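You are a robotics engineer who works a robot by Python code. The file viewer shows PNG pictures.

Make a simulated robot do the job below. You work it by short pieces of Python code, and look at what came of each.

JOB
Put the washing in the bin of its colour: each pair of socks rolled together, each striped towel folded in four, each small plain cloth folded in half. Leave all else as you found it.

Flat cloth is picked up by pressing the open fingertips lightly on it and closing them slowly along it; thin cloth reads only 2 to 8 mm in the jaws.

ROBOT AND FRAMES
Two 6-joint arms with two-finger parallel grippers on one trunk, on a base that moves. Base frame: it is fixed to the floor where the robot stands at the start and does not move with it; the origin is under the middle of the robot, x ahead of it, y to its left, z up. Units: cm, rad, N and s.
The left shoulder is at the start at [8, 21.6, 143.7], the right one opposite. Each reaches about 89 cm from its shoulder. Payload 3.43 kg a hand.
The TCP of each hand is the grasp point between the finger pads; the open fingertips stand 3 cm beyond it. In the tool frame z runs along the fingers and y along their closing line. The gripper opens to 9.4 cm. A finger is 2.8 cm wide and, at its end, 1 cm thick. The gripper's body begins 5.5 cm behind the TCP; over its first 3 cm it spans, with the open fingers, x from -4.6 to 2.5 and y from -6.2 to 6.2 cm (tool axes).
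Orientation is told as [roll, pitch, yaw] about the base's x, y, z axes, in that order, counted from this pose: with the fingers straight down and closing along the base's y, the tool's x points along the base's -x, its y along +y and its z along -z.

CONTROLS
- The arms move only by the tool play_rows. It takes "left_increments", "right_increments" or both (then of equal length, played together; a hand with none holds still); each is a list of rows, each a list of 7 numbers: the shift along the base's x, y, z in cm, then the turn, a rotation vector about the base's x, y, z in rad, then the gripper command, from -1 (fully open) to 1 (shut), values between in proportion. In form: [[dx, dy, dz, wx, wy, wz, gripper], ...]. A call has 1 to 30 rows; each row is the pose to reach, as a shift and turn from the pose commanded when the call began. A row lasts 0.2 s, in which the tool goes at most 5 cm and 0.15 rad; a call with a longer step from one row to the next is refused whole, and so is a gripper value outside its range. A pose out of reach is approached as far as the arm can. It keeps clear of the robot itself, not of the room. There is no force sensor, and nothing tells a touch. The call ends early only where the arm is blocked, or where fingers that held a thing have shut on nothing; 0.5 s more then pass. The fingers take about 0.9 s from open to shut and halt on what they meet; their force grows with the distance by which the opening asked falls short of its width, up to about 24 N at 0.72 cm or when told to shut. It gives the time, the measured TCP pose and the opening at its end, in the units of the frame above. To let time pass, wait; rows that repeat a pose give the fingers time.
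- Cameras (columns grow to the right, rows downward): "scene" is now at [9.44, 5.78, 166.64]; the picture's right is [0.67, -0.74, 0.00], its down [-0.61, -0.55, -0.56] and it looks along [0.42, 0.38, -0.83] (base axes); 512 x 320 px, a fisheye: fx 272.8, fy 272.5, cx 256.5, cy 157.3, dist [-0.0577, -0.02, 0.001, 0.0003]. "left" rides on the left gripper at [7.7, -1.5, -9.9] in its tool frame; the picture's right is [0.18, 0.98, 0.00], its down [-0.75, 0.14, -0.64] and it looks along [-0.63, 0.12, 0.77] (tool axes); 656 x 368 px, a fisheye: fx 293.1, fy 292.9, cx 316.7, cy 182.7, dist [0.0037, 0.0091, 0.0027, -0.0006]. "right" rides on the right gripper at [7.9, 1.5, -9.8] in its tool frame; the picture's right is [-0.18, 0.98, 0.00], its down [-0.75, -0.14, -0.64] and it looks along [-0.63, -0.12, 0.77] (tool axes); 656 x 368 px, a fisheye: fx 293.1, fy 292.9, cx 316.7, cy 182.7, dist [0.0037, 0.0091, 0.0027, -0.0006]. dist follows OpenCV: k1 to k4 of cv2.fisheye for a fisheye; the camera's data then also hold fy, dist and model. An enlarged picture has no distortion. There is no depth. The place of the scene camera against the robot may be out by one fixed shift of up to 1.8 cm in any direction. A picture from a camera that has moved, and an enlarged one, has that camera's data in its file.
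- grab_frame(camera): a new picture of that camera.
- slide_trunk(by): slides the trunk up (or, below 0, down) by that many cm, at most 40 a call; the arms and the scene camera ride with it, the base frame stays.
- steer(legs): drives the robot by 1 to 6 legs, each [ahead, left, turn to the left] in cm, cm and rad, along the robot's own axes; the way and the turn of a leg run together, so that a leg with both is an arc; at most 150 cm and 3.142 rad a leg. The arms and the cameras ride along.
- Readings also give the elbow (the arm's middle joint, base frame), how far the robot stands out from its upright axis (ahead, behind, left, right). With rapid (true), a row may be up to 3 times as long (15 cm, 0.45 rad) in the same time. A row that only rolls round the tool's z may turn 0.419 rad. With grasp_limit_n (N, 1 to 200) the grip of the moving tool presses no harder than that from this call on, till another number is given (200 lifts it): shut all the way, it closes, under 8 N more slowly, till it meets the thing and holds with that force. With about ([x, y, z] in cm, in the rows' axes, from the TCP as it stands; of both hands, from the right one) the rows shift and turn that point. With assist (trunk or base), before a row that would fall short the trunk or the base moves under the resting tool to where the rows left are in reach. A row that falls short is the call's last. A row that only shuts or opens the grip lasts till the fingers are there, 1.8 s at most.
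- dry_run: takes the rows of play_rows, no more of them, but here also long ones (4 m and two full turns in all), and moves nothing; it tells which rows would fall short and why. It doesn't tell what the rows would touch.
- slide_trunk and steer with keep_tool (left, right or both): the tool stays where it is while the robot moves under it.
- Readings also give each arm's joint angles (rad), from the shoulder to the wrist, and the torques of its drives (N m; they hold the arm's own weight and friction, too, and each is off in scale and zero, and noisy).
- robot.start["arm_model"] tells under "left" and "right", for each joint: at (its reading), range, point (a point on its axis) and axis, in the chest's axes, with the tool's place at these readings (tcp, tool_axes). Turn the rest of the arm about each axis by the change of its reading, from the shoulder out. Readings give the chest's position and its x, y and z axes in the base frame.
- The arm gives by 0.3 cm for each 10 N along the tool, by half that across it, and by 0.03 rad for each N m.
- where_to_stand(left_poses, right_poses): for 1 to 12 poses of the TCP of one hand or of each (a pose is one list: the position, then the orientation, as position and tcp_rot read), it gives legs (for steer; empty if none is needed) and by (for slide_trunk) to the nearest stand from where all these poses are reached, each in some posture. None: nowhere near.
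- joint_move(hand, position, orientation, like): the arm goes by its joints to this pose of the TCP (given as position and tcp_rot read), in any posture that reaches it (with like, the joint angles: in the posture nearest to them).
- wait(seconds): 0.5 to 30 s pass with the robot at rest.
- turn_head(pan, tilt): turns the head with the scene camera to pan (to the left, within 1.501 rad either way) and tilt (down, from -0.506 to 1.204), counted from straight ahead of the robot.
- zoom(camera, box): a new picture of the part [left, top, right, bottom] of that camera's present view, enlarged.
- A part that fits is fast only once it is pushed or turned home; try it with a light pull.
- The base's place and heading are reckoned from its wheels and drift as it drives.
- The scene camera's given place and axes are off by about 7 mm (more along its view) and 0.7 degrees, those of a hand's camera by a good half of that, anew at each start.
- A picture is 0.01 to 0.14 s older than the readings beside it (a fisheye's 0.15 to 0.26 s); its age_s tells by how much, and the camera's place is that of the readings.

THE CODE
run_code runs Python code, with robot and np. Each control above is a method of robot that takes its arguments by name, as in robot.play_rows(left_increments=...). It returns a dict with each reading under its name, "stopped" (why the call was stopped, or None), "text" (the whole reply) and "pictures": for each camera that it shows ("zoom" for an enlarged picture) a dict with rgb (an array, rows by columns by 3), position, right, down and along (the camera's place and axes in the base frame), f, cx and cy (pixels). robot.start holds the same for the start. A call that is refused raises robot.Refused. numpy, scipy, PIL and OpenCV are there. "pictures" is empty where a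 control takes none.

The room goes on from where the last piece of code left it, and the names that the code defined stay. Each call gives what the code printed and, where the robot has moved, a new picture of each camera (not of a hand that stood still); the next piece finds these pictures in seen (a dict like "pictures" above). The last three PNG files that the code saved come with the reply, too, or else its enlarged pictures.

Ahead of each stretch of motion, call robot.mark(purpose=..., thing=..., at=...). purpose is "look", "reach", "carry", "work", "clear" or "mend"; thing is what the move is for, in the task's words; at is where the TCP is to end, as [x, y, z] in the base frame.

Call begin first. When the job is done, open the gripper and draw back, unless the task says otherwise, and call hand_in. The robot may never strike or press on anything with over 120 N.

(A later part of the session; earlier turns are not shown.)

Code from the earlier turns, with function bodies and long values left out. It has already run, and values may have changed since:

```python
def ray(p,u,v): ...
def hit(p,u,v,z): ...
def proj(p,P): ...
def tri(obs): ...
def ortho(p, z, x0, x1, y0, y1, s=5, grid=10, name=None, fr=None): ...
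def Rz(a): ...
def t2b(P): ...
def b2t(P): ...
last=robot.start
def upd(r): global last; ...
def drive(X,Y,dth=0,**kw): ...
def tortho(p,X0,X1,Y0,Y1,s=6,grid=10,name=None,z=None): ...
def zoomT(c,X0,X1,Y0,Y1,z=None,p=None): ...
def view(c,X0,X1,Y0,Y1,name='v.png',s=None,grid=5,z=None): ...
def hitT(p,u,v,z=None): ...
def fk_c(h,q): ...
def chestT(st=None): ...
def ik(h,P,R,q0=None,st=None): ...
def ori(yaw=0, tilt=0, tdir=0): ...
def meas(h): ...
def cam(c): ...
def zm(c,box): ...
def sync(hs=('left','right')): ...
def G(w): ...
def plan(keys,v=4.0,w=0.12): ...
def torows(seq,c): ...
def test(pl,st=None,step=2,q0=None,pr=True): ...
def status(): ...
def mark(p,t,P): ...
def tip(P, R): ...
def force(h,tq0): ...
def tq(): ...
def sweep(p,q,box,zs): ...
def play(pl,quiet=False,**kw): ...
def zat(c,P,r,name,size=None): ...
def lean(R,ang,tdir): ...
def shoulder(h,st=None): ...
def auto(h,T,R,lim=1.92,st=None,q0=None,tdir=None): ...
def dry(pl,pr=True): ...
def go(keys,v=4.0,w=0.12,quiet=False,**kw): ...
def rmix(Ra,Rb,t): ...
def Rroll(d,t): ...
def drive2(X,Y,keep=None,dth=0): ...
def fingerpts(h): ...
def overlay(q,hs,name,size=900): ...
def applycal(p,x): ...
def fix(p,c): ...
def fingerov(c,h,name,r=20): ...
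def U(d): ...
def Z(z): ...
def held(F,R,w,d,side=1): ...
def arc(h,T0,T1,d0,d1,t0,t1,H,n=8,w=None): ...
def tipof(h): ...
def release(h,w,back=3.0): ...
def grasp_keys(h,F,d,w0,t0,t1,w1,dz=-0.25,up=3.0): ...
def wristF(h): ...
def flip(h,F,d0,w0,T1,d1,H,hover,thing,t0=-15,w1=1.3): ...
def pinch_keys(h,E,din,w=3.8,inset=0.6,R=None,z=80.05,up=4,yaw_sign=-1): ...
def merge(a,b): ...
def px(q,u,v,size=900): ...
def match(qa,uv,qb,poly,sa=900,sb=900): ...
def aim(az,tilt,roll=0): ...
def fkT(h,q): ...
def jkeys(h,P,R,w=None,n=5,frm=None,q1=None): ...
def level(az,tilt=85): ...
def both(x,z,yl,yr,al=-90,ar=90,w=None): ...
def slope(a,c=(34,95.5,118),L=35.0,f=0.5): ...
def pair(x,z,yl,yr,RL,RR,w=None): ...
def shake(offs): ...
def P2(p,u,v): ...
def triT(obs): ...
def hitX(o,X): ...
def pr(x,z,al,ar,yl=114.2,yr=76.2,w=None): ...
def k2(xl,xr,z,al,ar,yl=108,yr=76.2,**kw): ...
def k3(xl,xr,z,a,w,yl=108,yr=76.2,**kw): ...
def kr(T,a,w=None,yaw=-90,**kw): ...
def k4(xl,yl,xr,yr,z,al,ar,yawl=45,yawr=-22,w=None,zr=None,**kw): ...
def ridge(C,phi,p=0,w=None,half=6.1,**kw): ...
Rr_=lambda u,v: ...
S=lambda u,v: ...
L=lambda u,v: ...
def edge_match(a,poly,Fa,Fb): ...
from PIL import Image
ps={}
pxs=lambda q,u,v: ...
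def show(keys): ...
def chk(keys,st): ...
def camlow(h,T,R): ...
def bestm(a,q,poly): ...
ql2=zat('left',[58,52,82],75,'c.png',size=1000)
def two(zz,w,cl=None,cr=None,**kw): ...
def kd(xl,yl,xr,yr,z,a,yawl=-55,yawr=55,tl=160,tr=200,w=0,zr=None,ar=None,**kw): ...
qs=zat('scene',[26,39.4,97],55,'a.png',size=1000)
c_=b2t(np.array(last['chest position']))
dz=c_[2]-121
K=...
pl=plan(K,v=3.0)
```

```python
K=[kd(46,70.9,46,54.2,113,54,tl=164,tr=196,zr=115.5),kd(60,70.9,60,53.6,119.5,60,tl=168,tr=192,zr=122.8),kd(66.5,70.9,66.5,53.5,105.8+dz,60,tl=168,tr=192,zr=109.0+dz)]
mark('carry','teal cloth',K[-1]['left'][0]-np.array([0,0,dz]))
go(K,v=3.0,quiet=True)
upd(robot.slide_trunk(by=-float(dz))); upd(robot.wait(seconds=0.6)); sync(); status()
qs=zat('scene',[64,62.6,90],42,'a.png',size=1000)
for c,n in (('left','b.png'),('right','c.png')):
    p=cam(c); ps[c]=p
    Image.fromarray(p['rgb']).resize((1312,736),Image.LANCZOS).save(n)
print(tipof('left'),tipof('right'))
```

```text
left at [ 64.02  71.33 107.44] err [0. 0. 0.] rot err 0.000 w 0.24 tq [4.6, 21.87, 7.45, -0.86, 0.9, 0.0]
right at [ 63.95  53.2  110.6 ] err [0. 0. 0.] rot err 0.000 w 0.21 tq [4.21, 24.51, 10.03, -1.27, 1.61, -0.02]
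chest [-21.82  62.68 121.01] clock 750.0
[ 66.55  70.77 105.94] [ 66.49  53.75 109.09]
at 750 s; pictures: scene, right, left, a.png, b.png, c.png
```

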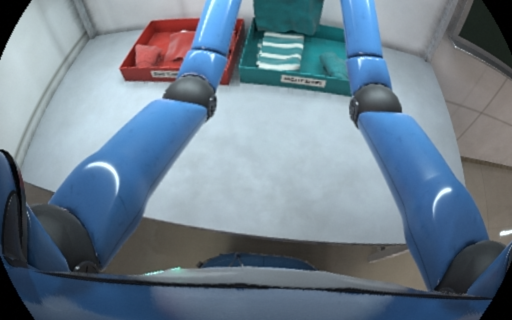

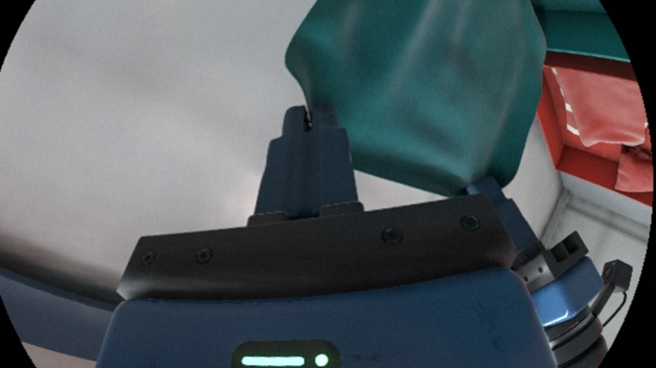

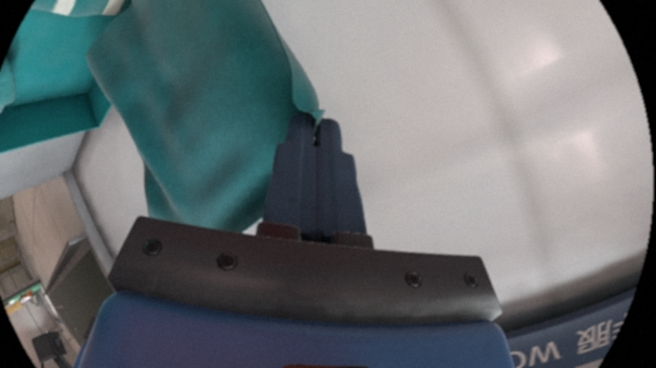

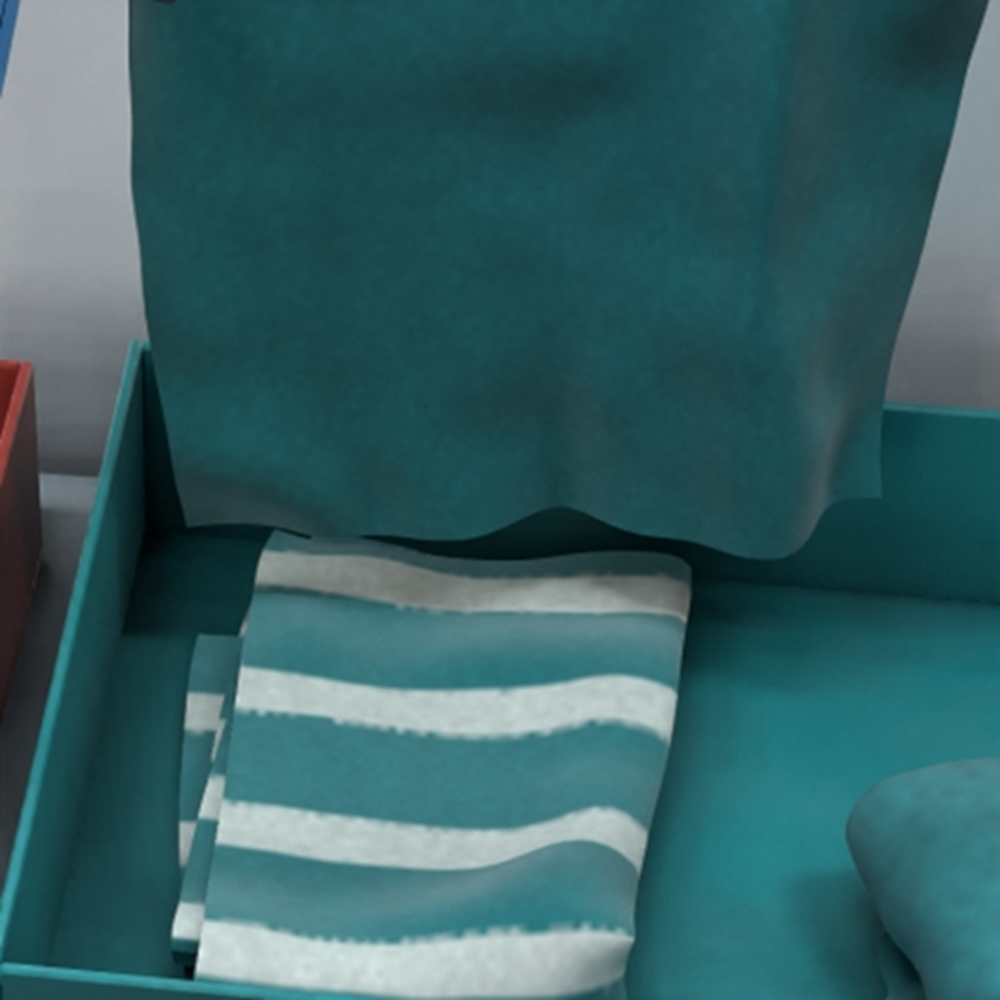

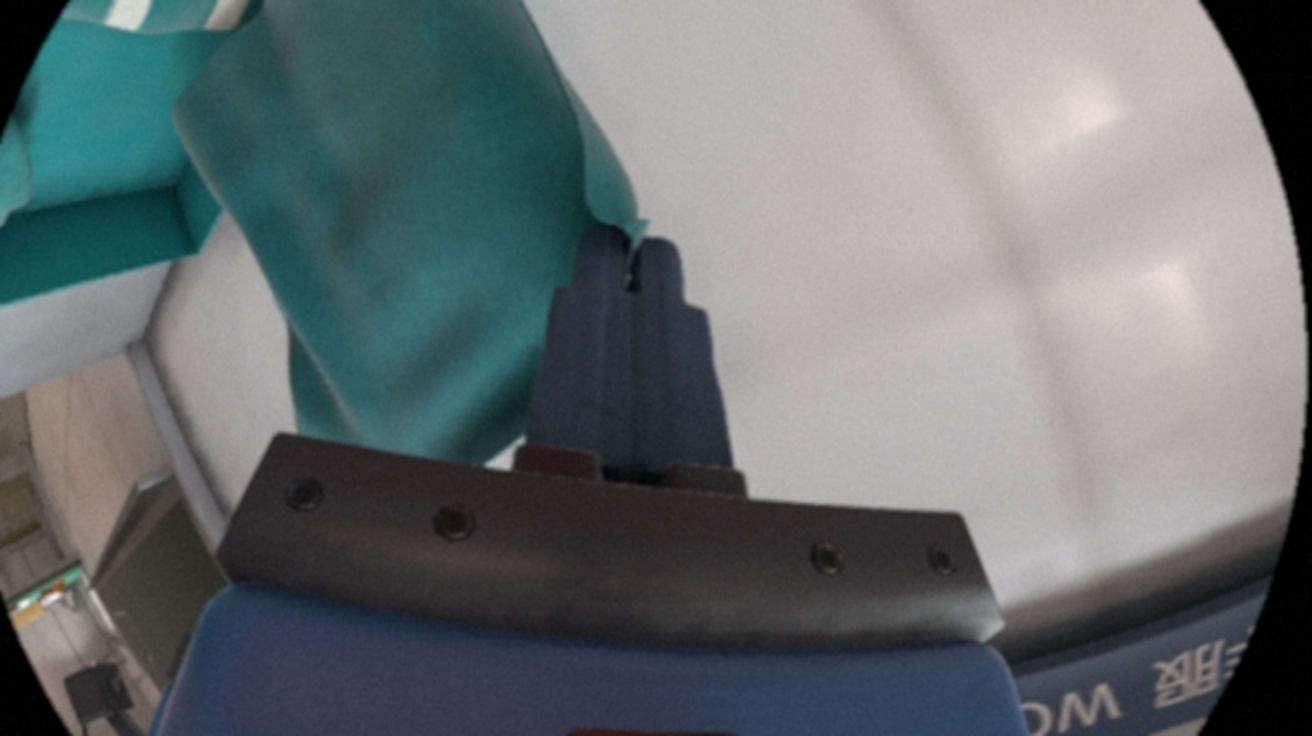

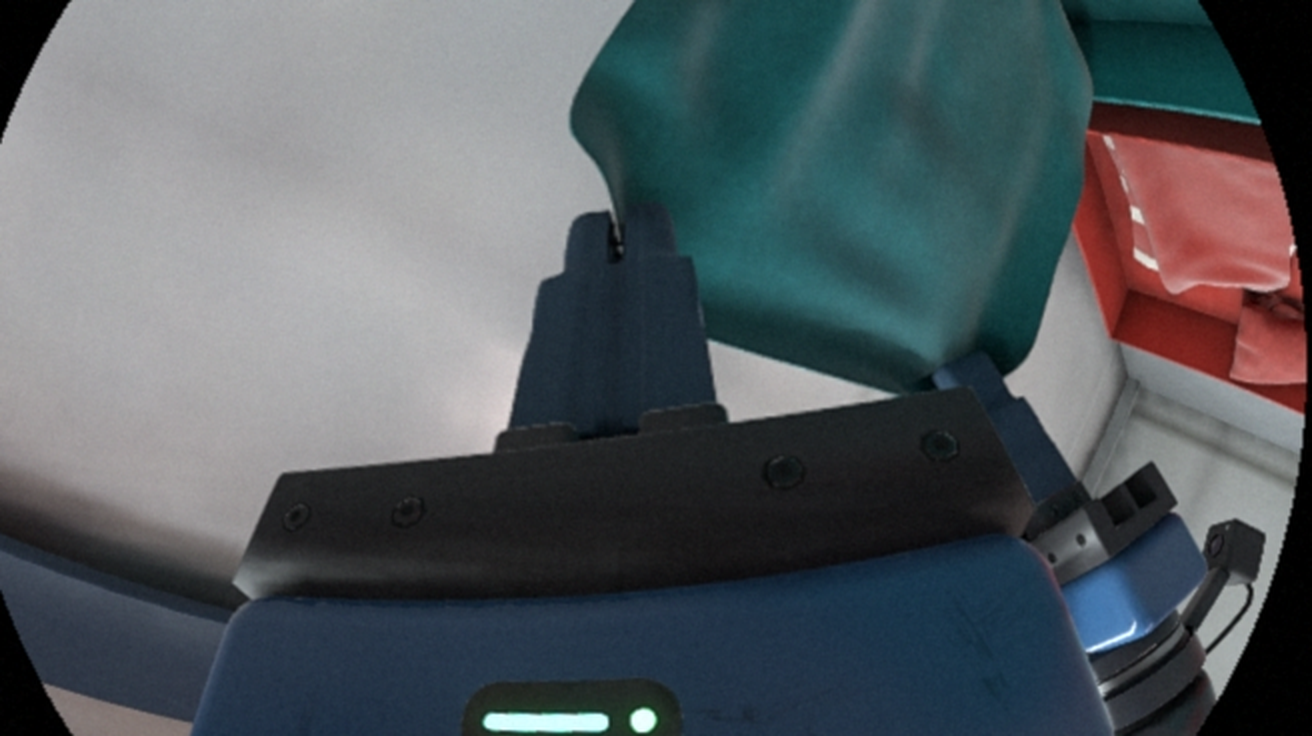

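```python
for z_ in (84.5,85.5):
    print(z_,[hitT(*pxs(qs,*uv),z=z_) for uv in [(186,527),(450,540),(560,506),(780,558),(881,497)]])
print('wave',triT([pxs(qs,790,556),P2(ps['left'],176,105)]))
for nm,a,b in [('far right',(690,568),(815,437)),('s2 right',(676,700),(718,390)),('s3 right',(645,845),(603,315)),('s4 right',(633,940),(495,260)),('s3 bump',(600,808),(640,280))]:
    print(nm,triT([pxs(qs,*a),pxs(ql2,*b)]))
print('sock',triT([pxs(qs,850,820),pxs(ql2,520,505)]))
print('wall',hitT(*pxs(qs,135,343),z=87.1),hitT(*pxs(qs,8,968),z=87.1),hitT(*pxs(qs,147,530),z=80.3))
```

```text
84.5 [array([67.68, 71.72, 84.5 ]), array([67.85, 63.28, 84.5 ]), array([69.84, 59.85, 84.5 ]), array([67.99, 52.82, 84.5 ]), array([71.26, 49.59, 84.5 ])]
85.5 [array([66.31, 71.58, 85.5 ]), array([66.49, 63.29, 85.5 ]), array([68.44, 59.93, 85.5 ]), array([66.62, 53.02, 85.5 ]), array([69.83, 49.85, 85.5 ])]
wave (array([65.9, 52.9, 85.9]), array([0.19, 0.19]))
far right (array([74.2, 54.9, 79.3]), array([0.01, 0.01]))
s2 right (array([67.2, 55.3, 79.7]), array([0.04, 0.04]))
s3 right (array([60.4, 56.2, 79.7]), array([0.07, 0.07]))
s4 right (array([53.4, 56.8, 82. ]), array([0.14, 0.14]))
s3 bump (array([58.9, 58. , 82.1]), array([0.1, 0.1]))
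sock (array([57.5, 50.6, 83.1]), array([0.36, 0.36]))
wall [72.85 73.87 87.1 ] [45.42 74.44 87.1 ] [73.12 73.59 80.3 ]
at 750 s; pictures: none, as the robot has not moved
```

```python
status()
for a,b in [((688,600),(218,28)),((672,715),(122,28))]:
    print(triT([pxs(qs,*a),P2(ps['left'],*b)]))
yl,yr=71.2,54.7
K=[kd(65.4,yl,65.2,yr,103.0,58,tl=168,tr=192,zr=106.1,n=3),
   kd(61.6,yl,61.3,yr,101.5,54,tl=168,tr=192,zr=104.5,n=3),
   kd(57.2,yl,57.0,yr,98.6,47,-53,53,tl=168,tr=192,zr=101.6,n=3),
   kd(53.2,yl,53.0,yr,95.2,40,-51,51,tl=168,tr=192,zr=98.2,n=3),
   kd(49.7,yl,49.6,yr,91.4,34,-50,50,tl=168,tr=192,zr=94.3,n=3)]
mark('work','teal cloth',K[-1]['left'][0])
go(K)
qs=zat('scene',[58,62,85],45,'a.png',size=1000)
for c,n in (('left','b.png'),('right','c.png')):
    p=cam(c); ps[c]=p
    Image.fromarray(p['rgb']).resize((1312,736),Image.LANCZOS).save(n)
```

```text
left at [ 64.02  71.33 107.44] err [0. 0. 0.] rot err 0.000 w 0.24 tq [4.6, 21.87, 7.45, -0.86, 0.9, 0.0]
right at [ 63.95  53.2  110.6 ] err [0. 0. 0.] rot err 0.000 w 0.21 tq [4.21, 24.51, 10.03, -1.27, 1.61, -0.02]
chest [-21.82  62.68 121.01] clock 750.0
(array([68.3, 55.4, 82.5]), array([0.07, 0.07]))
(array([62.5, 55.9, 82.9]), array([0.02, 0.02]))
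left at [48.01 71.64 93.74] err [-0.05  0.09 -0.15] rot err 0.008 w 0.23 tq [1.13, 18.64, 6.7, -0.16, 0.56, -0.03]
right at [47.94 54.17 96.72] err [-0.02 -0.18 -0.07] rot err 0.005 w 0.21 tq [1.44, 18.76, 8.49, -0.37, 0.8, 0.0]
chest [-21.82  62.69 121.01] clock 753.7
at 754 s; pictures: scene, right, left, a.png, b.png, c.png
```

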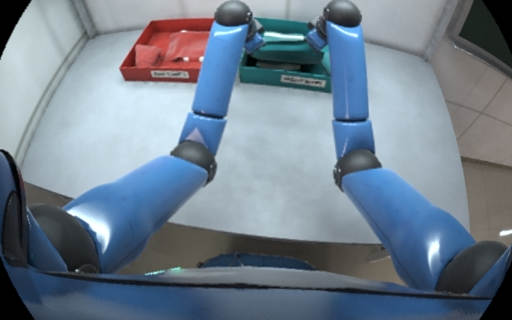

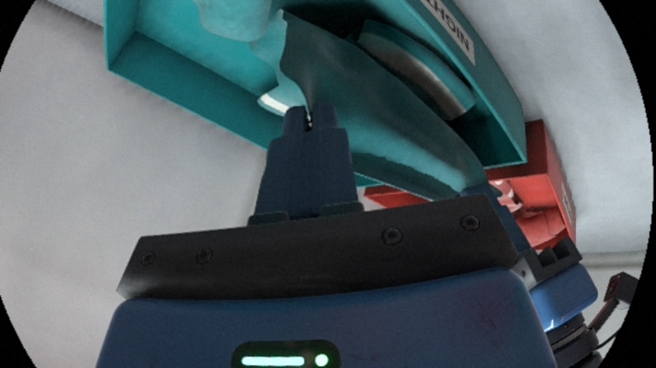

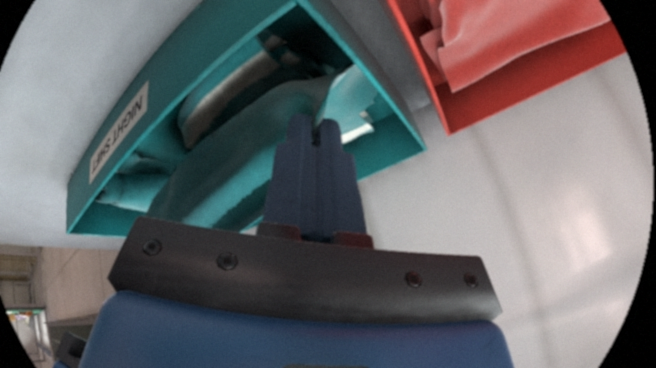

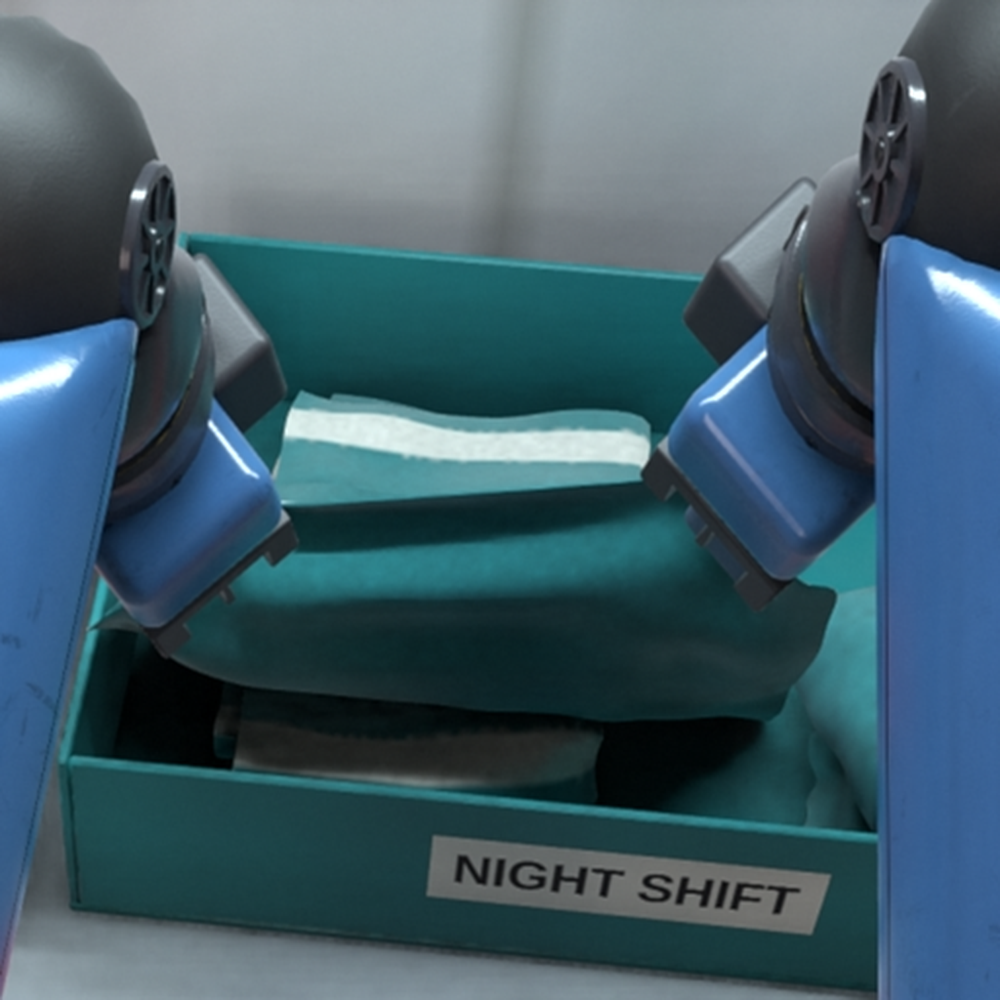

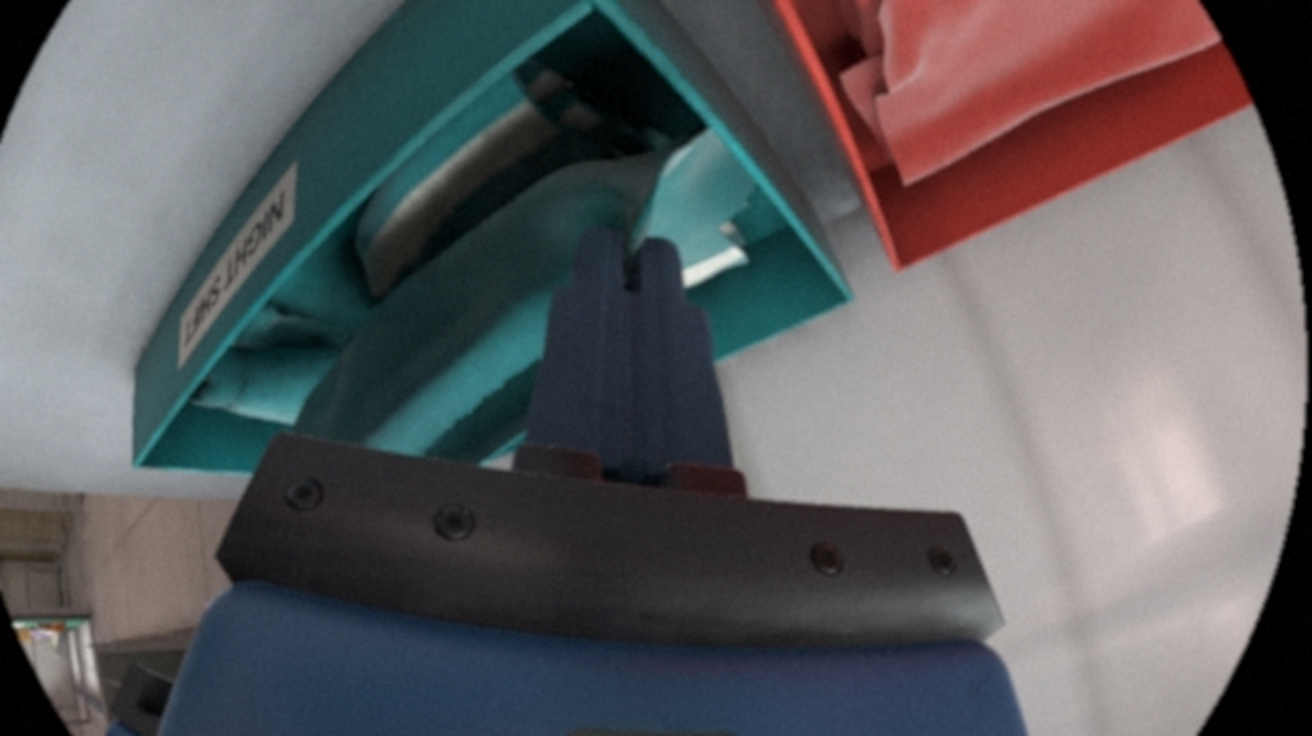

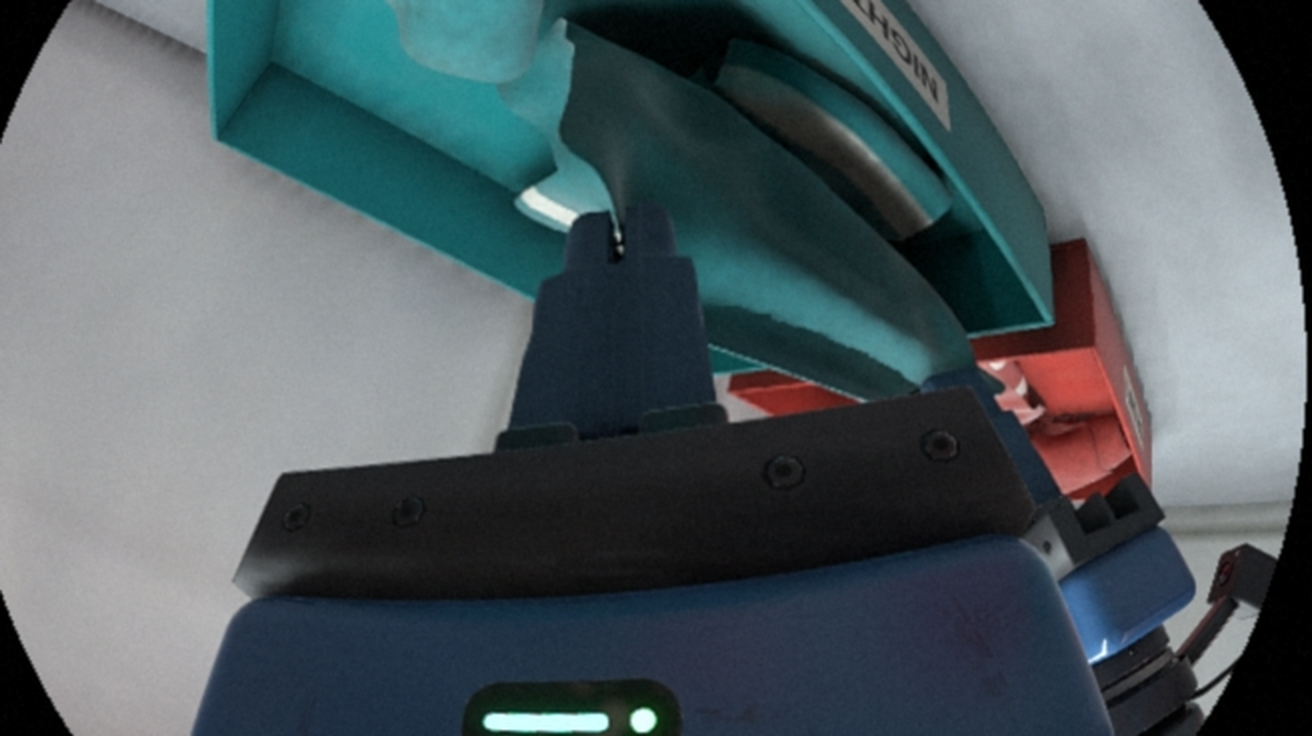

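```python
status()
ql=zat('left',[61,71.5,83],70,'b.png',size=1000)
qr=zat('right',[60,51,83],75,'c.png',size=1000)
qs=zat('scene',[59,61,84],34,'a.png',size=1000)
```

```text
left at [48.01 71.64 93.74] err [-0.05  0.09 -0.15] rot err 0.008 w 0.23 tq [1.13, 18.64, 6.7, -0.16, 0.56, -0.03]
right at [47.94 54.17 96.72] err [-0.02 -0.18 -0.07] rot err 0.005 w 0.21 tq [1.44, 18.76, 8.49, -0.37, 0.8, 0.0]
chest [-21.82  62.69 121.01] clock 753.7
at 754 s; pictures: b.png, c.png, a.png
```

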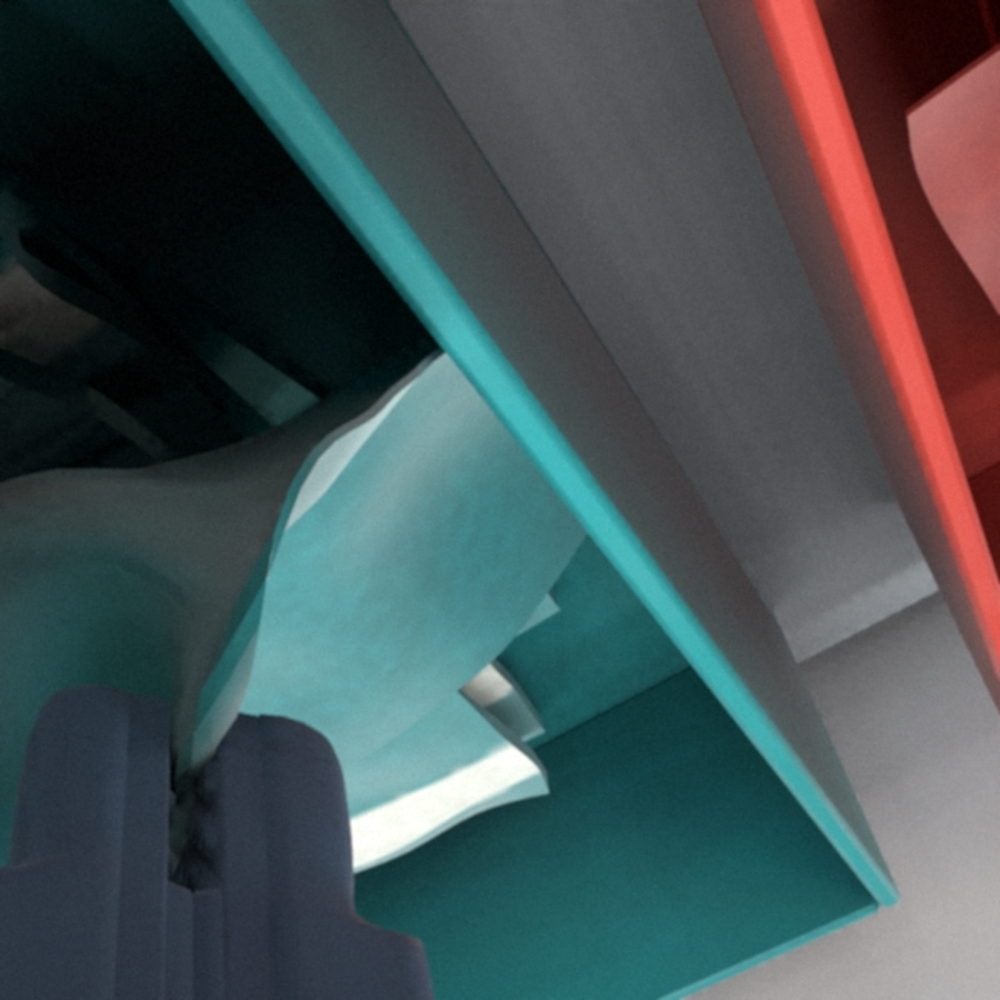

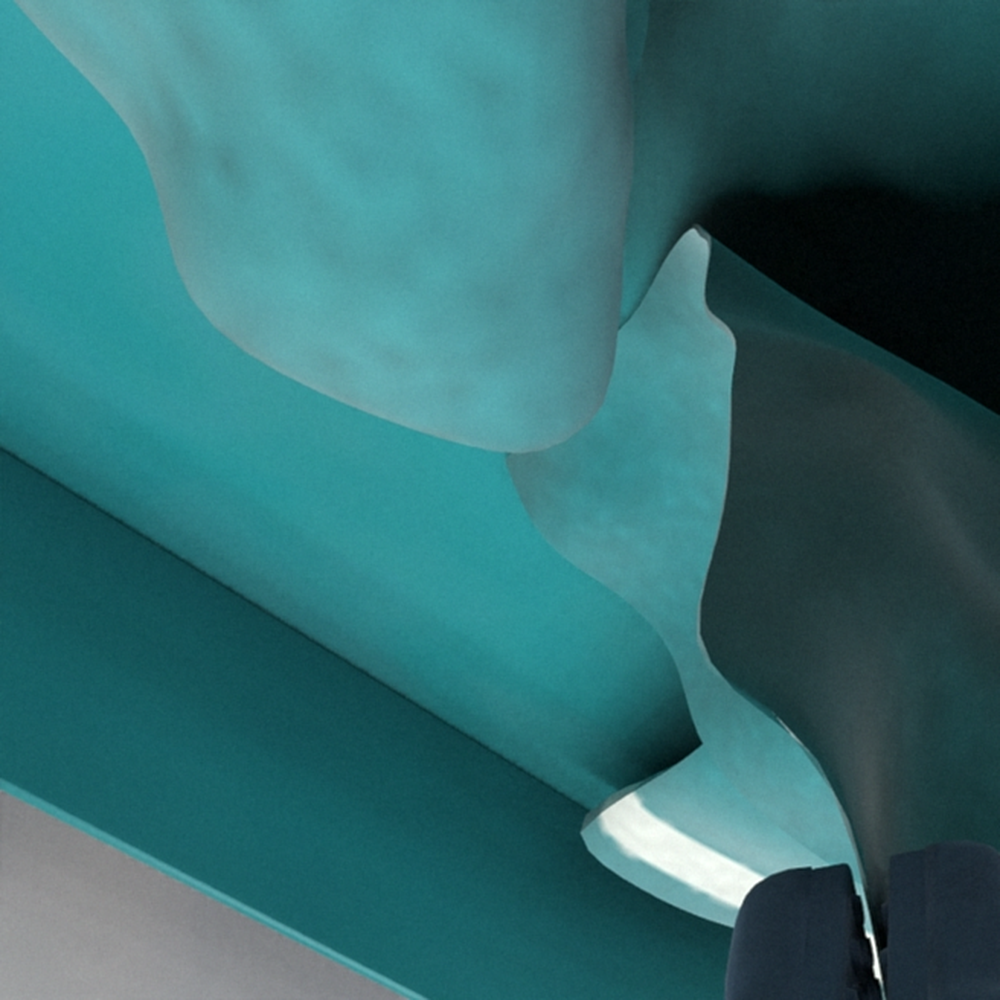

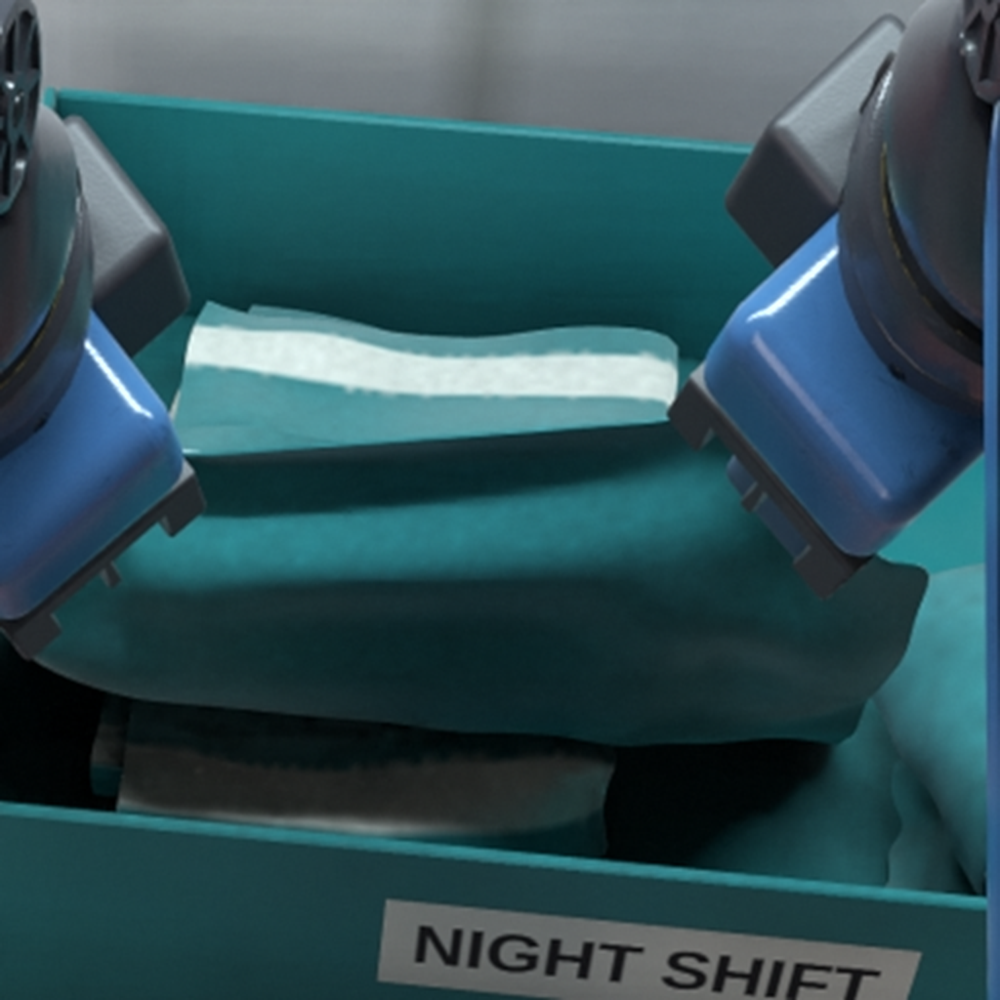

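```python
for z_ in (81.5,82.7):
    print('L',z_,[hitT(*pxs(ql,*uv),z=z_)[:2] for uv in [(585,540),(520,630),(460,692),(360,765),(445,352)]])
for z_ in (80.5,81.7,82.9):
    print('R',z_,[hitT(*pxs(qr,*uv),z=z_)[:2] for uv in [(508,455),(550,545),(640,615),(702,743),(830,860),(620,328)]])
print('bend R',triT([pxs(qr,697,226),pxs(qs,845,740)]))
print('side R',triT([pxs(qr,735,342),pxs(qs,905,655)]),triT([pxs(qr,700,640),pxs(qs,926,572)]))
print('scene lower edge',hitT(*pxs(qs,200,410),z=82.7),hitT(*pxs(qs,340,440),z=82.7))
print('scene bend',[hitT(*pxs(qs,*uv),z=83.3) for uv in [(40,660),(200,700),(400,725),(620,745)]])
print('towel edge', triT([pxs(ql,548,793),pxs(qs,207,302)]))
```

```text
L 81.5 [array([64.65, 72.59]), array([66.13, 70.66]), array([66.98, 68.98]), array([67.49, 66.41]), array([58.54, 72.95])]
L 82.7 [array([62.71, 72.96]), array([64.07, 71.17]), array([64.86, 69.6 ]), array([65.34, 67.23]), array([57.04, 73.29])]
R 80.5 [array([63.39, 50.45]), array([64.86, 51.89]), array([65.09, 53.99]), array([67.63, 56.76]), array([68.82, 61.  ]), array([59.27, 50.89])]
R 81.7 [array([61.92, 50.35]), array([63.3, 51.7]), array([63.52, 53.68]), array([65.91, 56.29]), array([67.03, 60.28]), array([58.03, 50.76])]
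R 82.9 [array([60.44, 50.24]), array([61.74, 51.52]), array([61.94, 53.38]), array([64.19, 55.83]), array([65.24, 59.57]), array([56.79, 50.63])]
bend R (array([54.8, 50.8, 82.5]), array([0.09, 0.09]))
side R (array([49.5, 50.9, 89.6]), array([0.23, 0.23])) (array([48.5, 51.2, 93.1]), array([0.02, 0.02]))
scene lower edge [65.66 68.88 82.7 ] [64.8  64.84 82.7 ]
scene bend [array([54.67, 72.25, 83.3 ]), array([53.61, 67.87, 83.3 ]), array([53.2 , 62.56, 83.3 ]), array([53.04, 56.78, 83.3 ])]
towel edge (array([70.1, 69. , 82.8]), array([0.04, 0.04]))
at 754 s; pictures: none, as the robot has not moved
```

```python
qa=zat('right',[49,53,93.5],75,'a.png',size=1000)
qb=zat('left',[50,70,91],75,'b.png',size=1000)
qc=zat('right',[50,70,91],50,'c.png',size=1000)
```

```text
at 754 s; pictures: a.png, b.png, c.png
```

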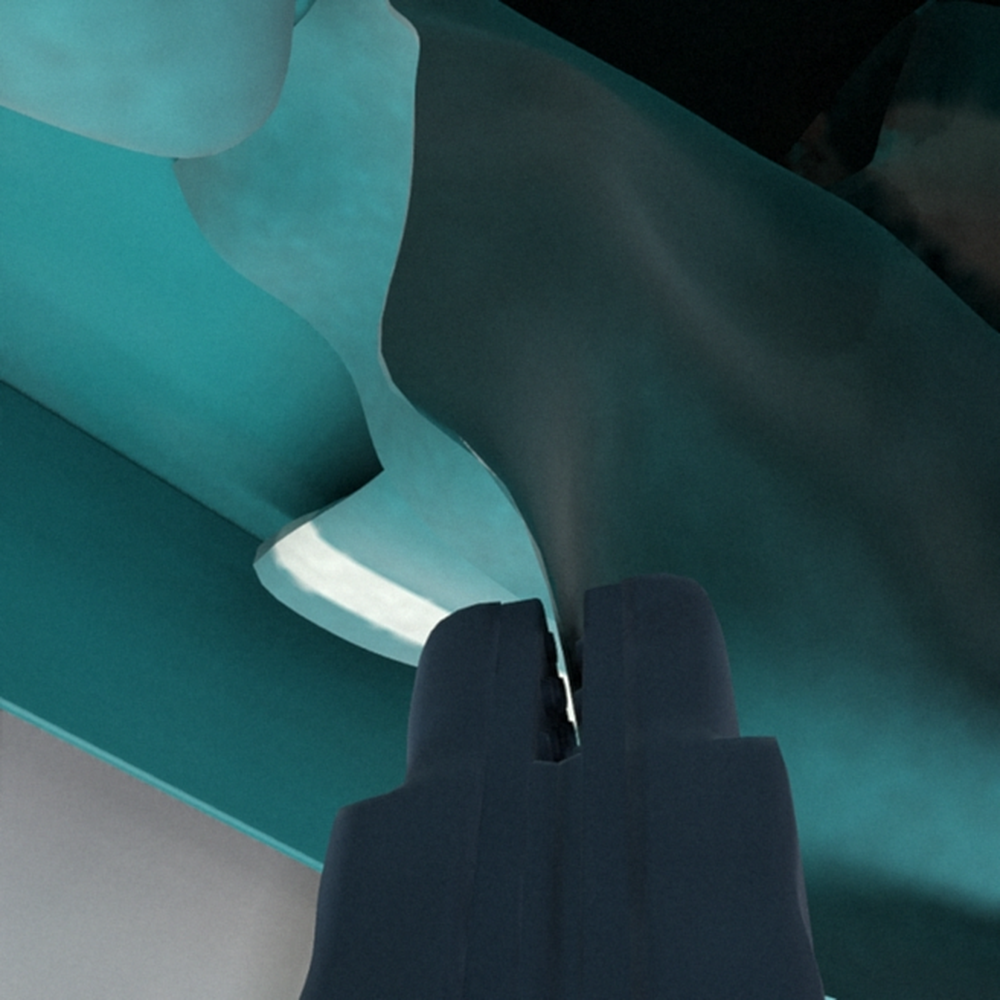

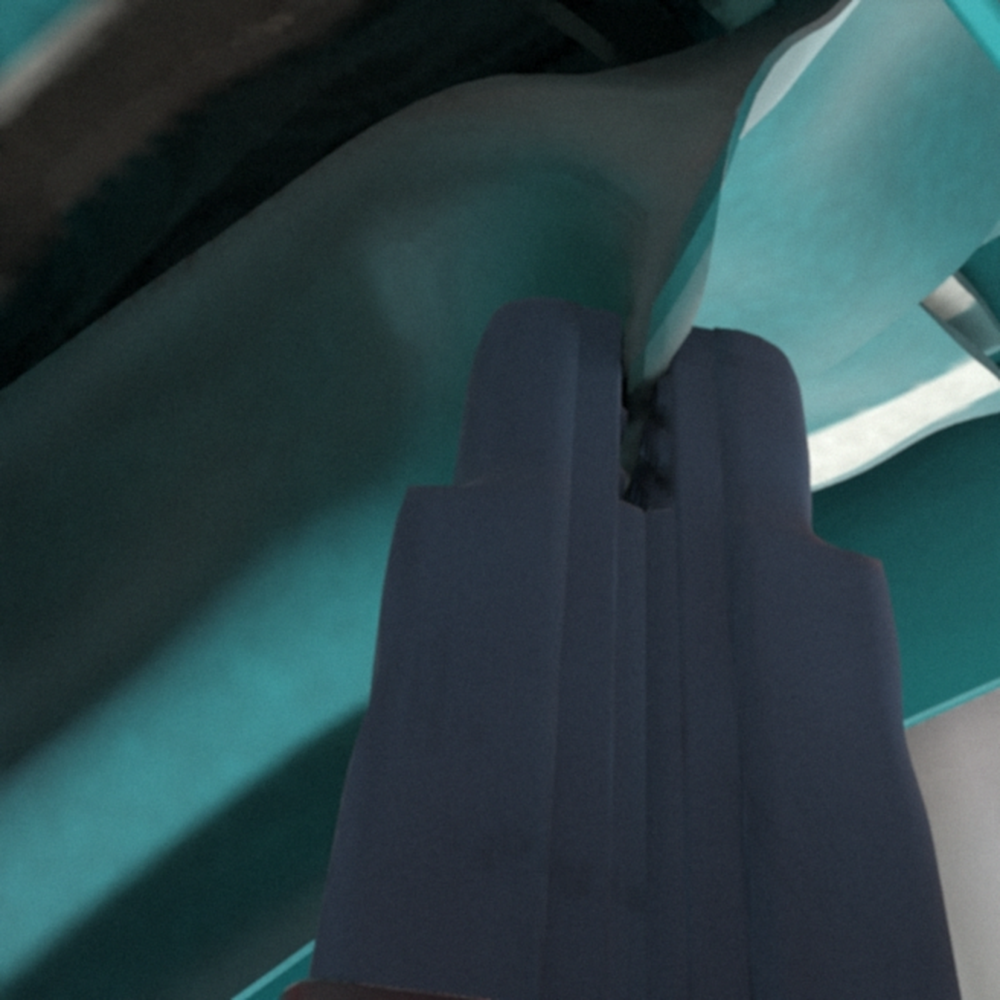

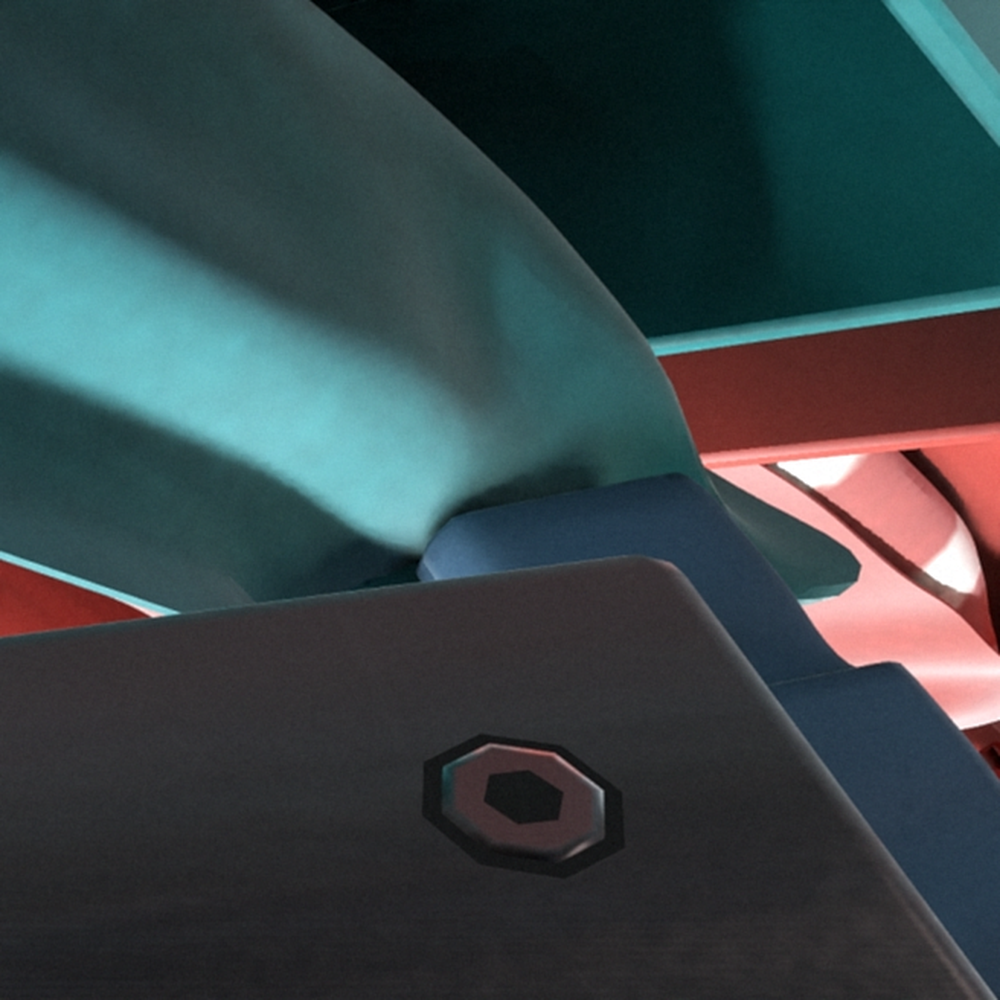

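```python
K=[kd(53.1,71.0,53.2,54.4,91.6,32,-49,49,tl=168,tr=192,zr=94.4,n=2),
   kd(57.0,70.8,58.4,54.2,90.4,29,-48,48,tl=168,tr=192,zr=92.8,ar=32,n=3),
   kd(59.6,70.7,61.7,54.0,87.9,26,-46,46,tl=168,tr=192,zr=89.5,ar=32,n=3),
   kd(60.8,70.6,63.1,53.9,85.0,25,-45,45,tl=168,tr=192,zr=85.0,ar=32,n=3)]
mark('work','teal cloth',K[-1]['left'][0])
go(K)
qs=zat('scene',[58,62,84],38,'a.png',size=1000)
ql=zat('left',[60,69,84],150,'b.png',size=1000)
qr=zat('right',[61,55,84],150,'c.png',size=1000)
```

```text
left at [59.54 70.89 87.62] err [-0.02  0.03 -0.1 ] rot err 0.004 w 0.24 tq [3.59, 23.25, 7.86, -0.75, 0.2, 0.01]
right at [61.49 53.43 87.5 ] err [-0.06 -0.14 -0.04] rot err 0.004 w 0.21 tq [3.08, 25.26, 10.13, -1.18, 0.7, 0.01]
chest [-21.8   62.67 121.01] clock 756.9
at 757 s; pictures: scene, right, left, a.png, b.png, c.png
```

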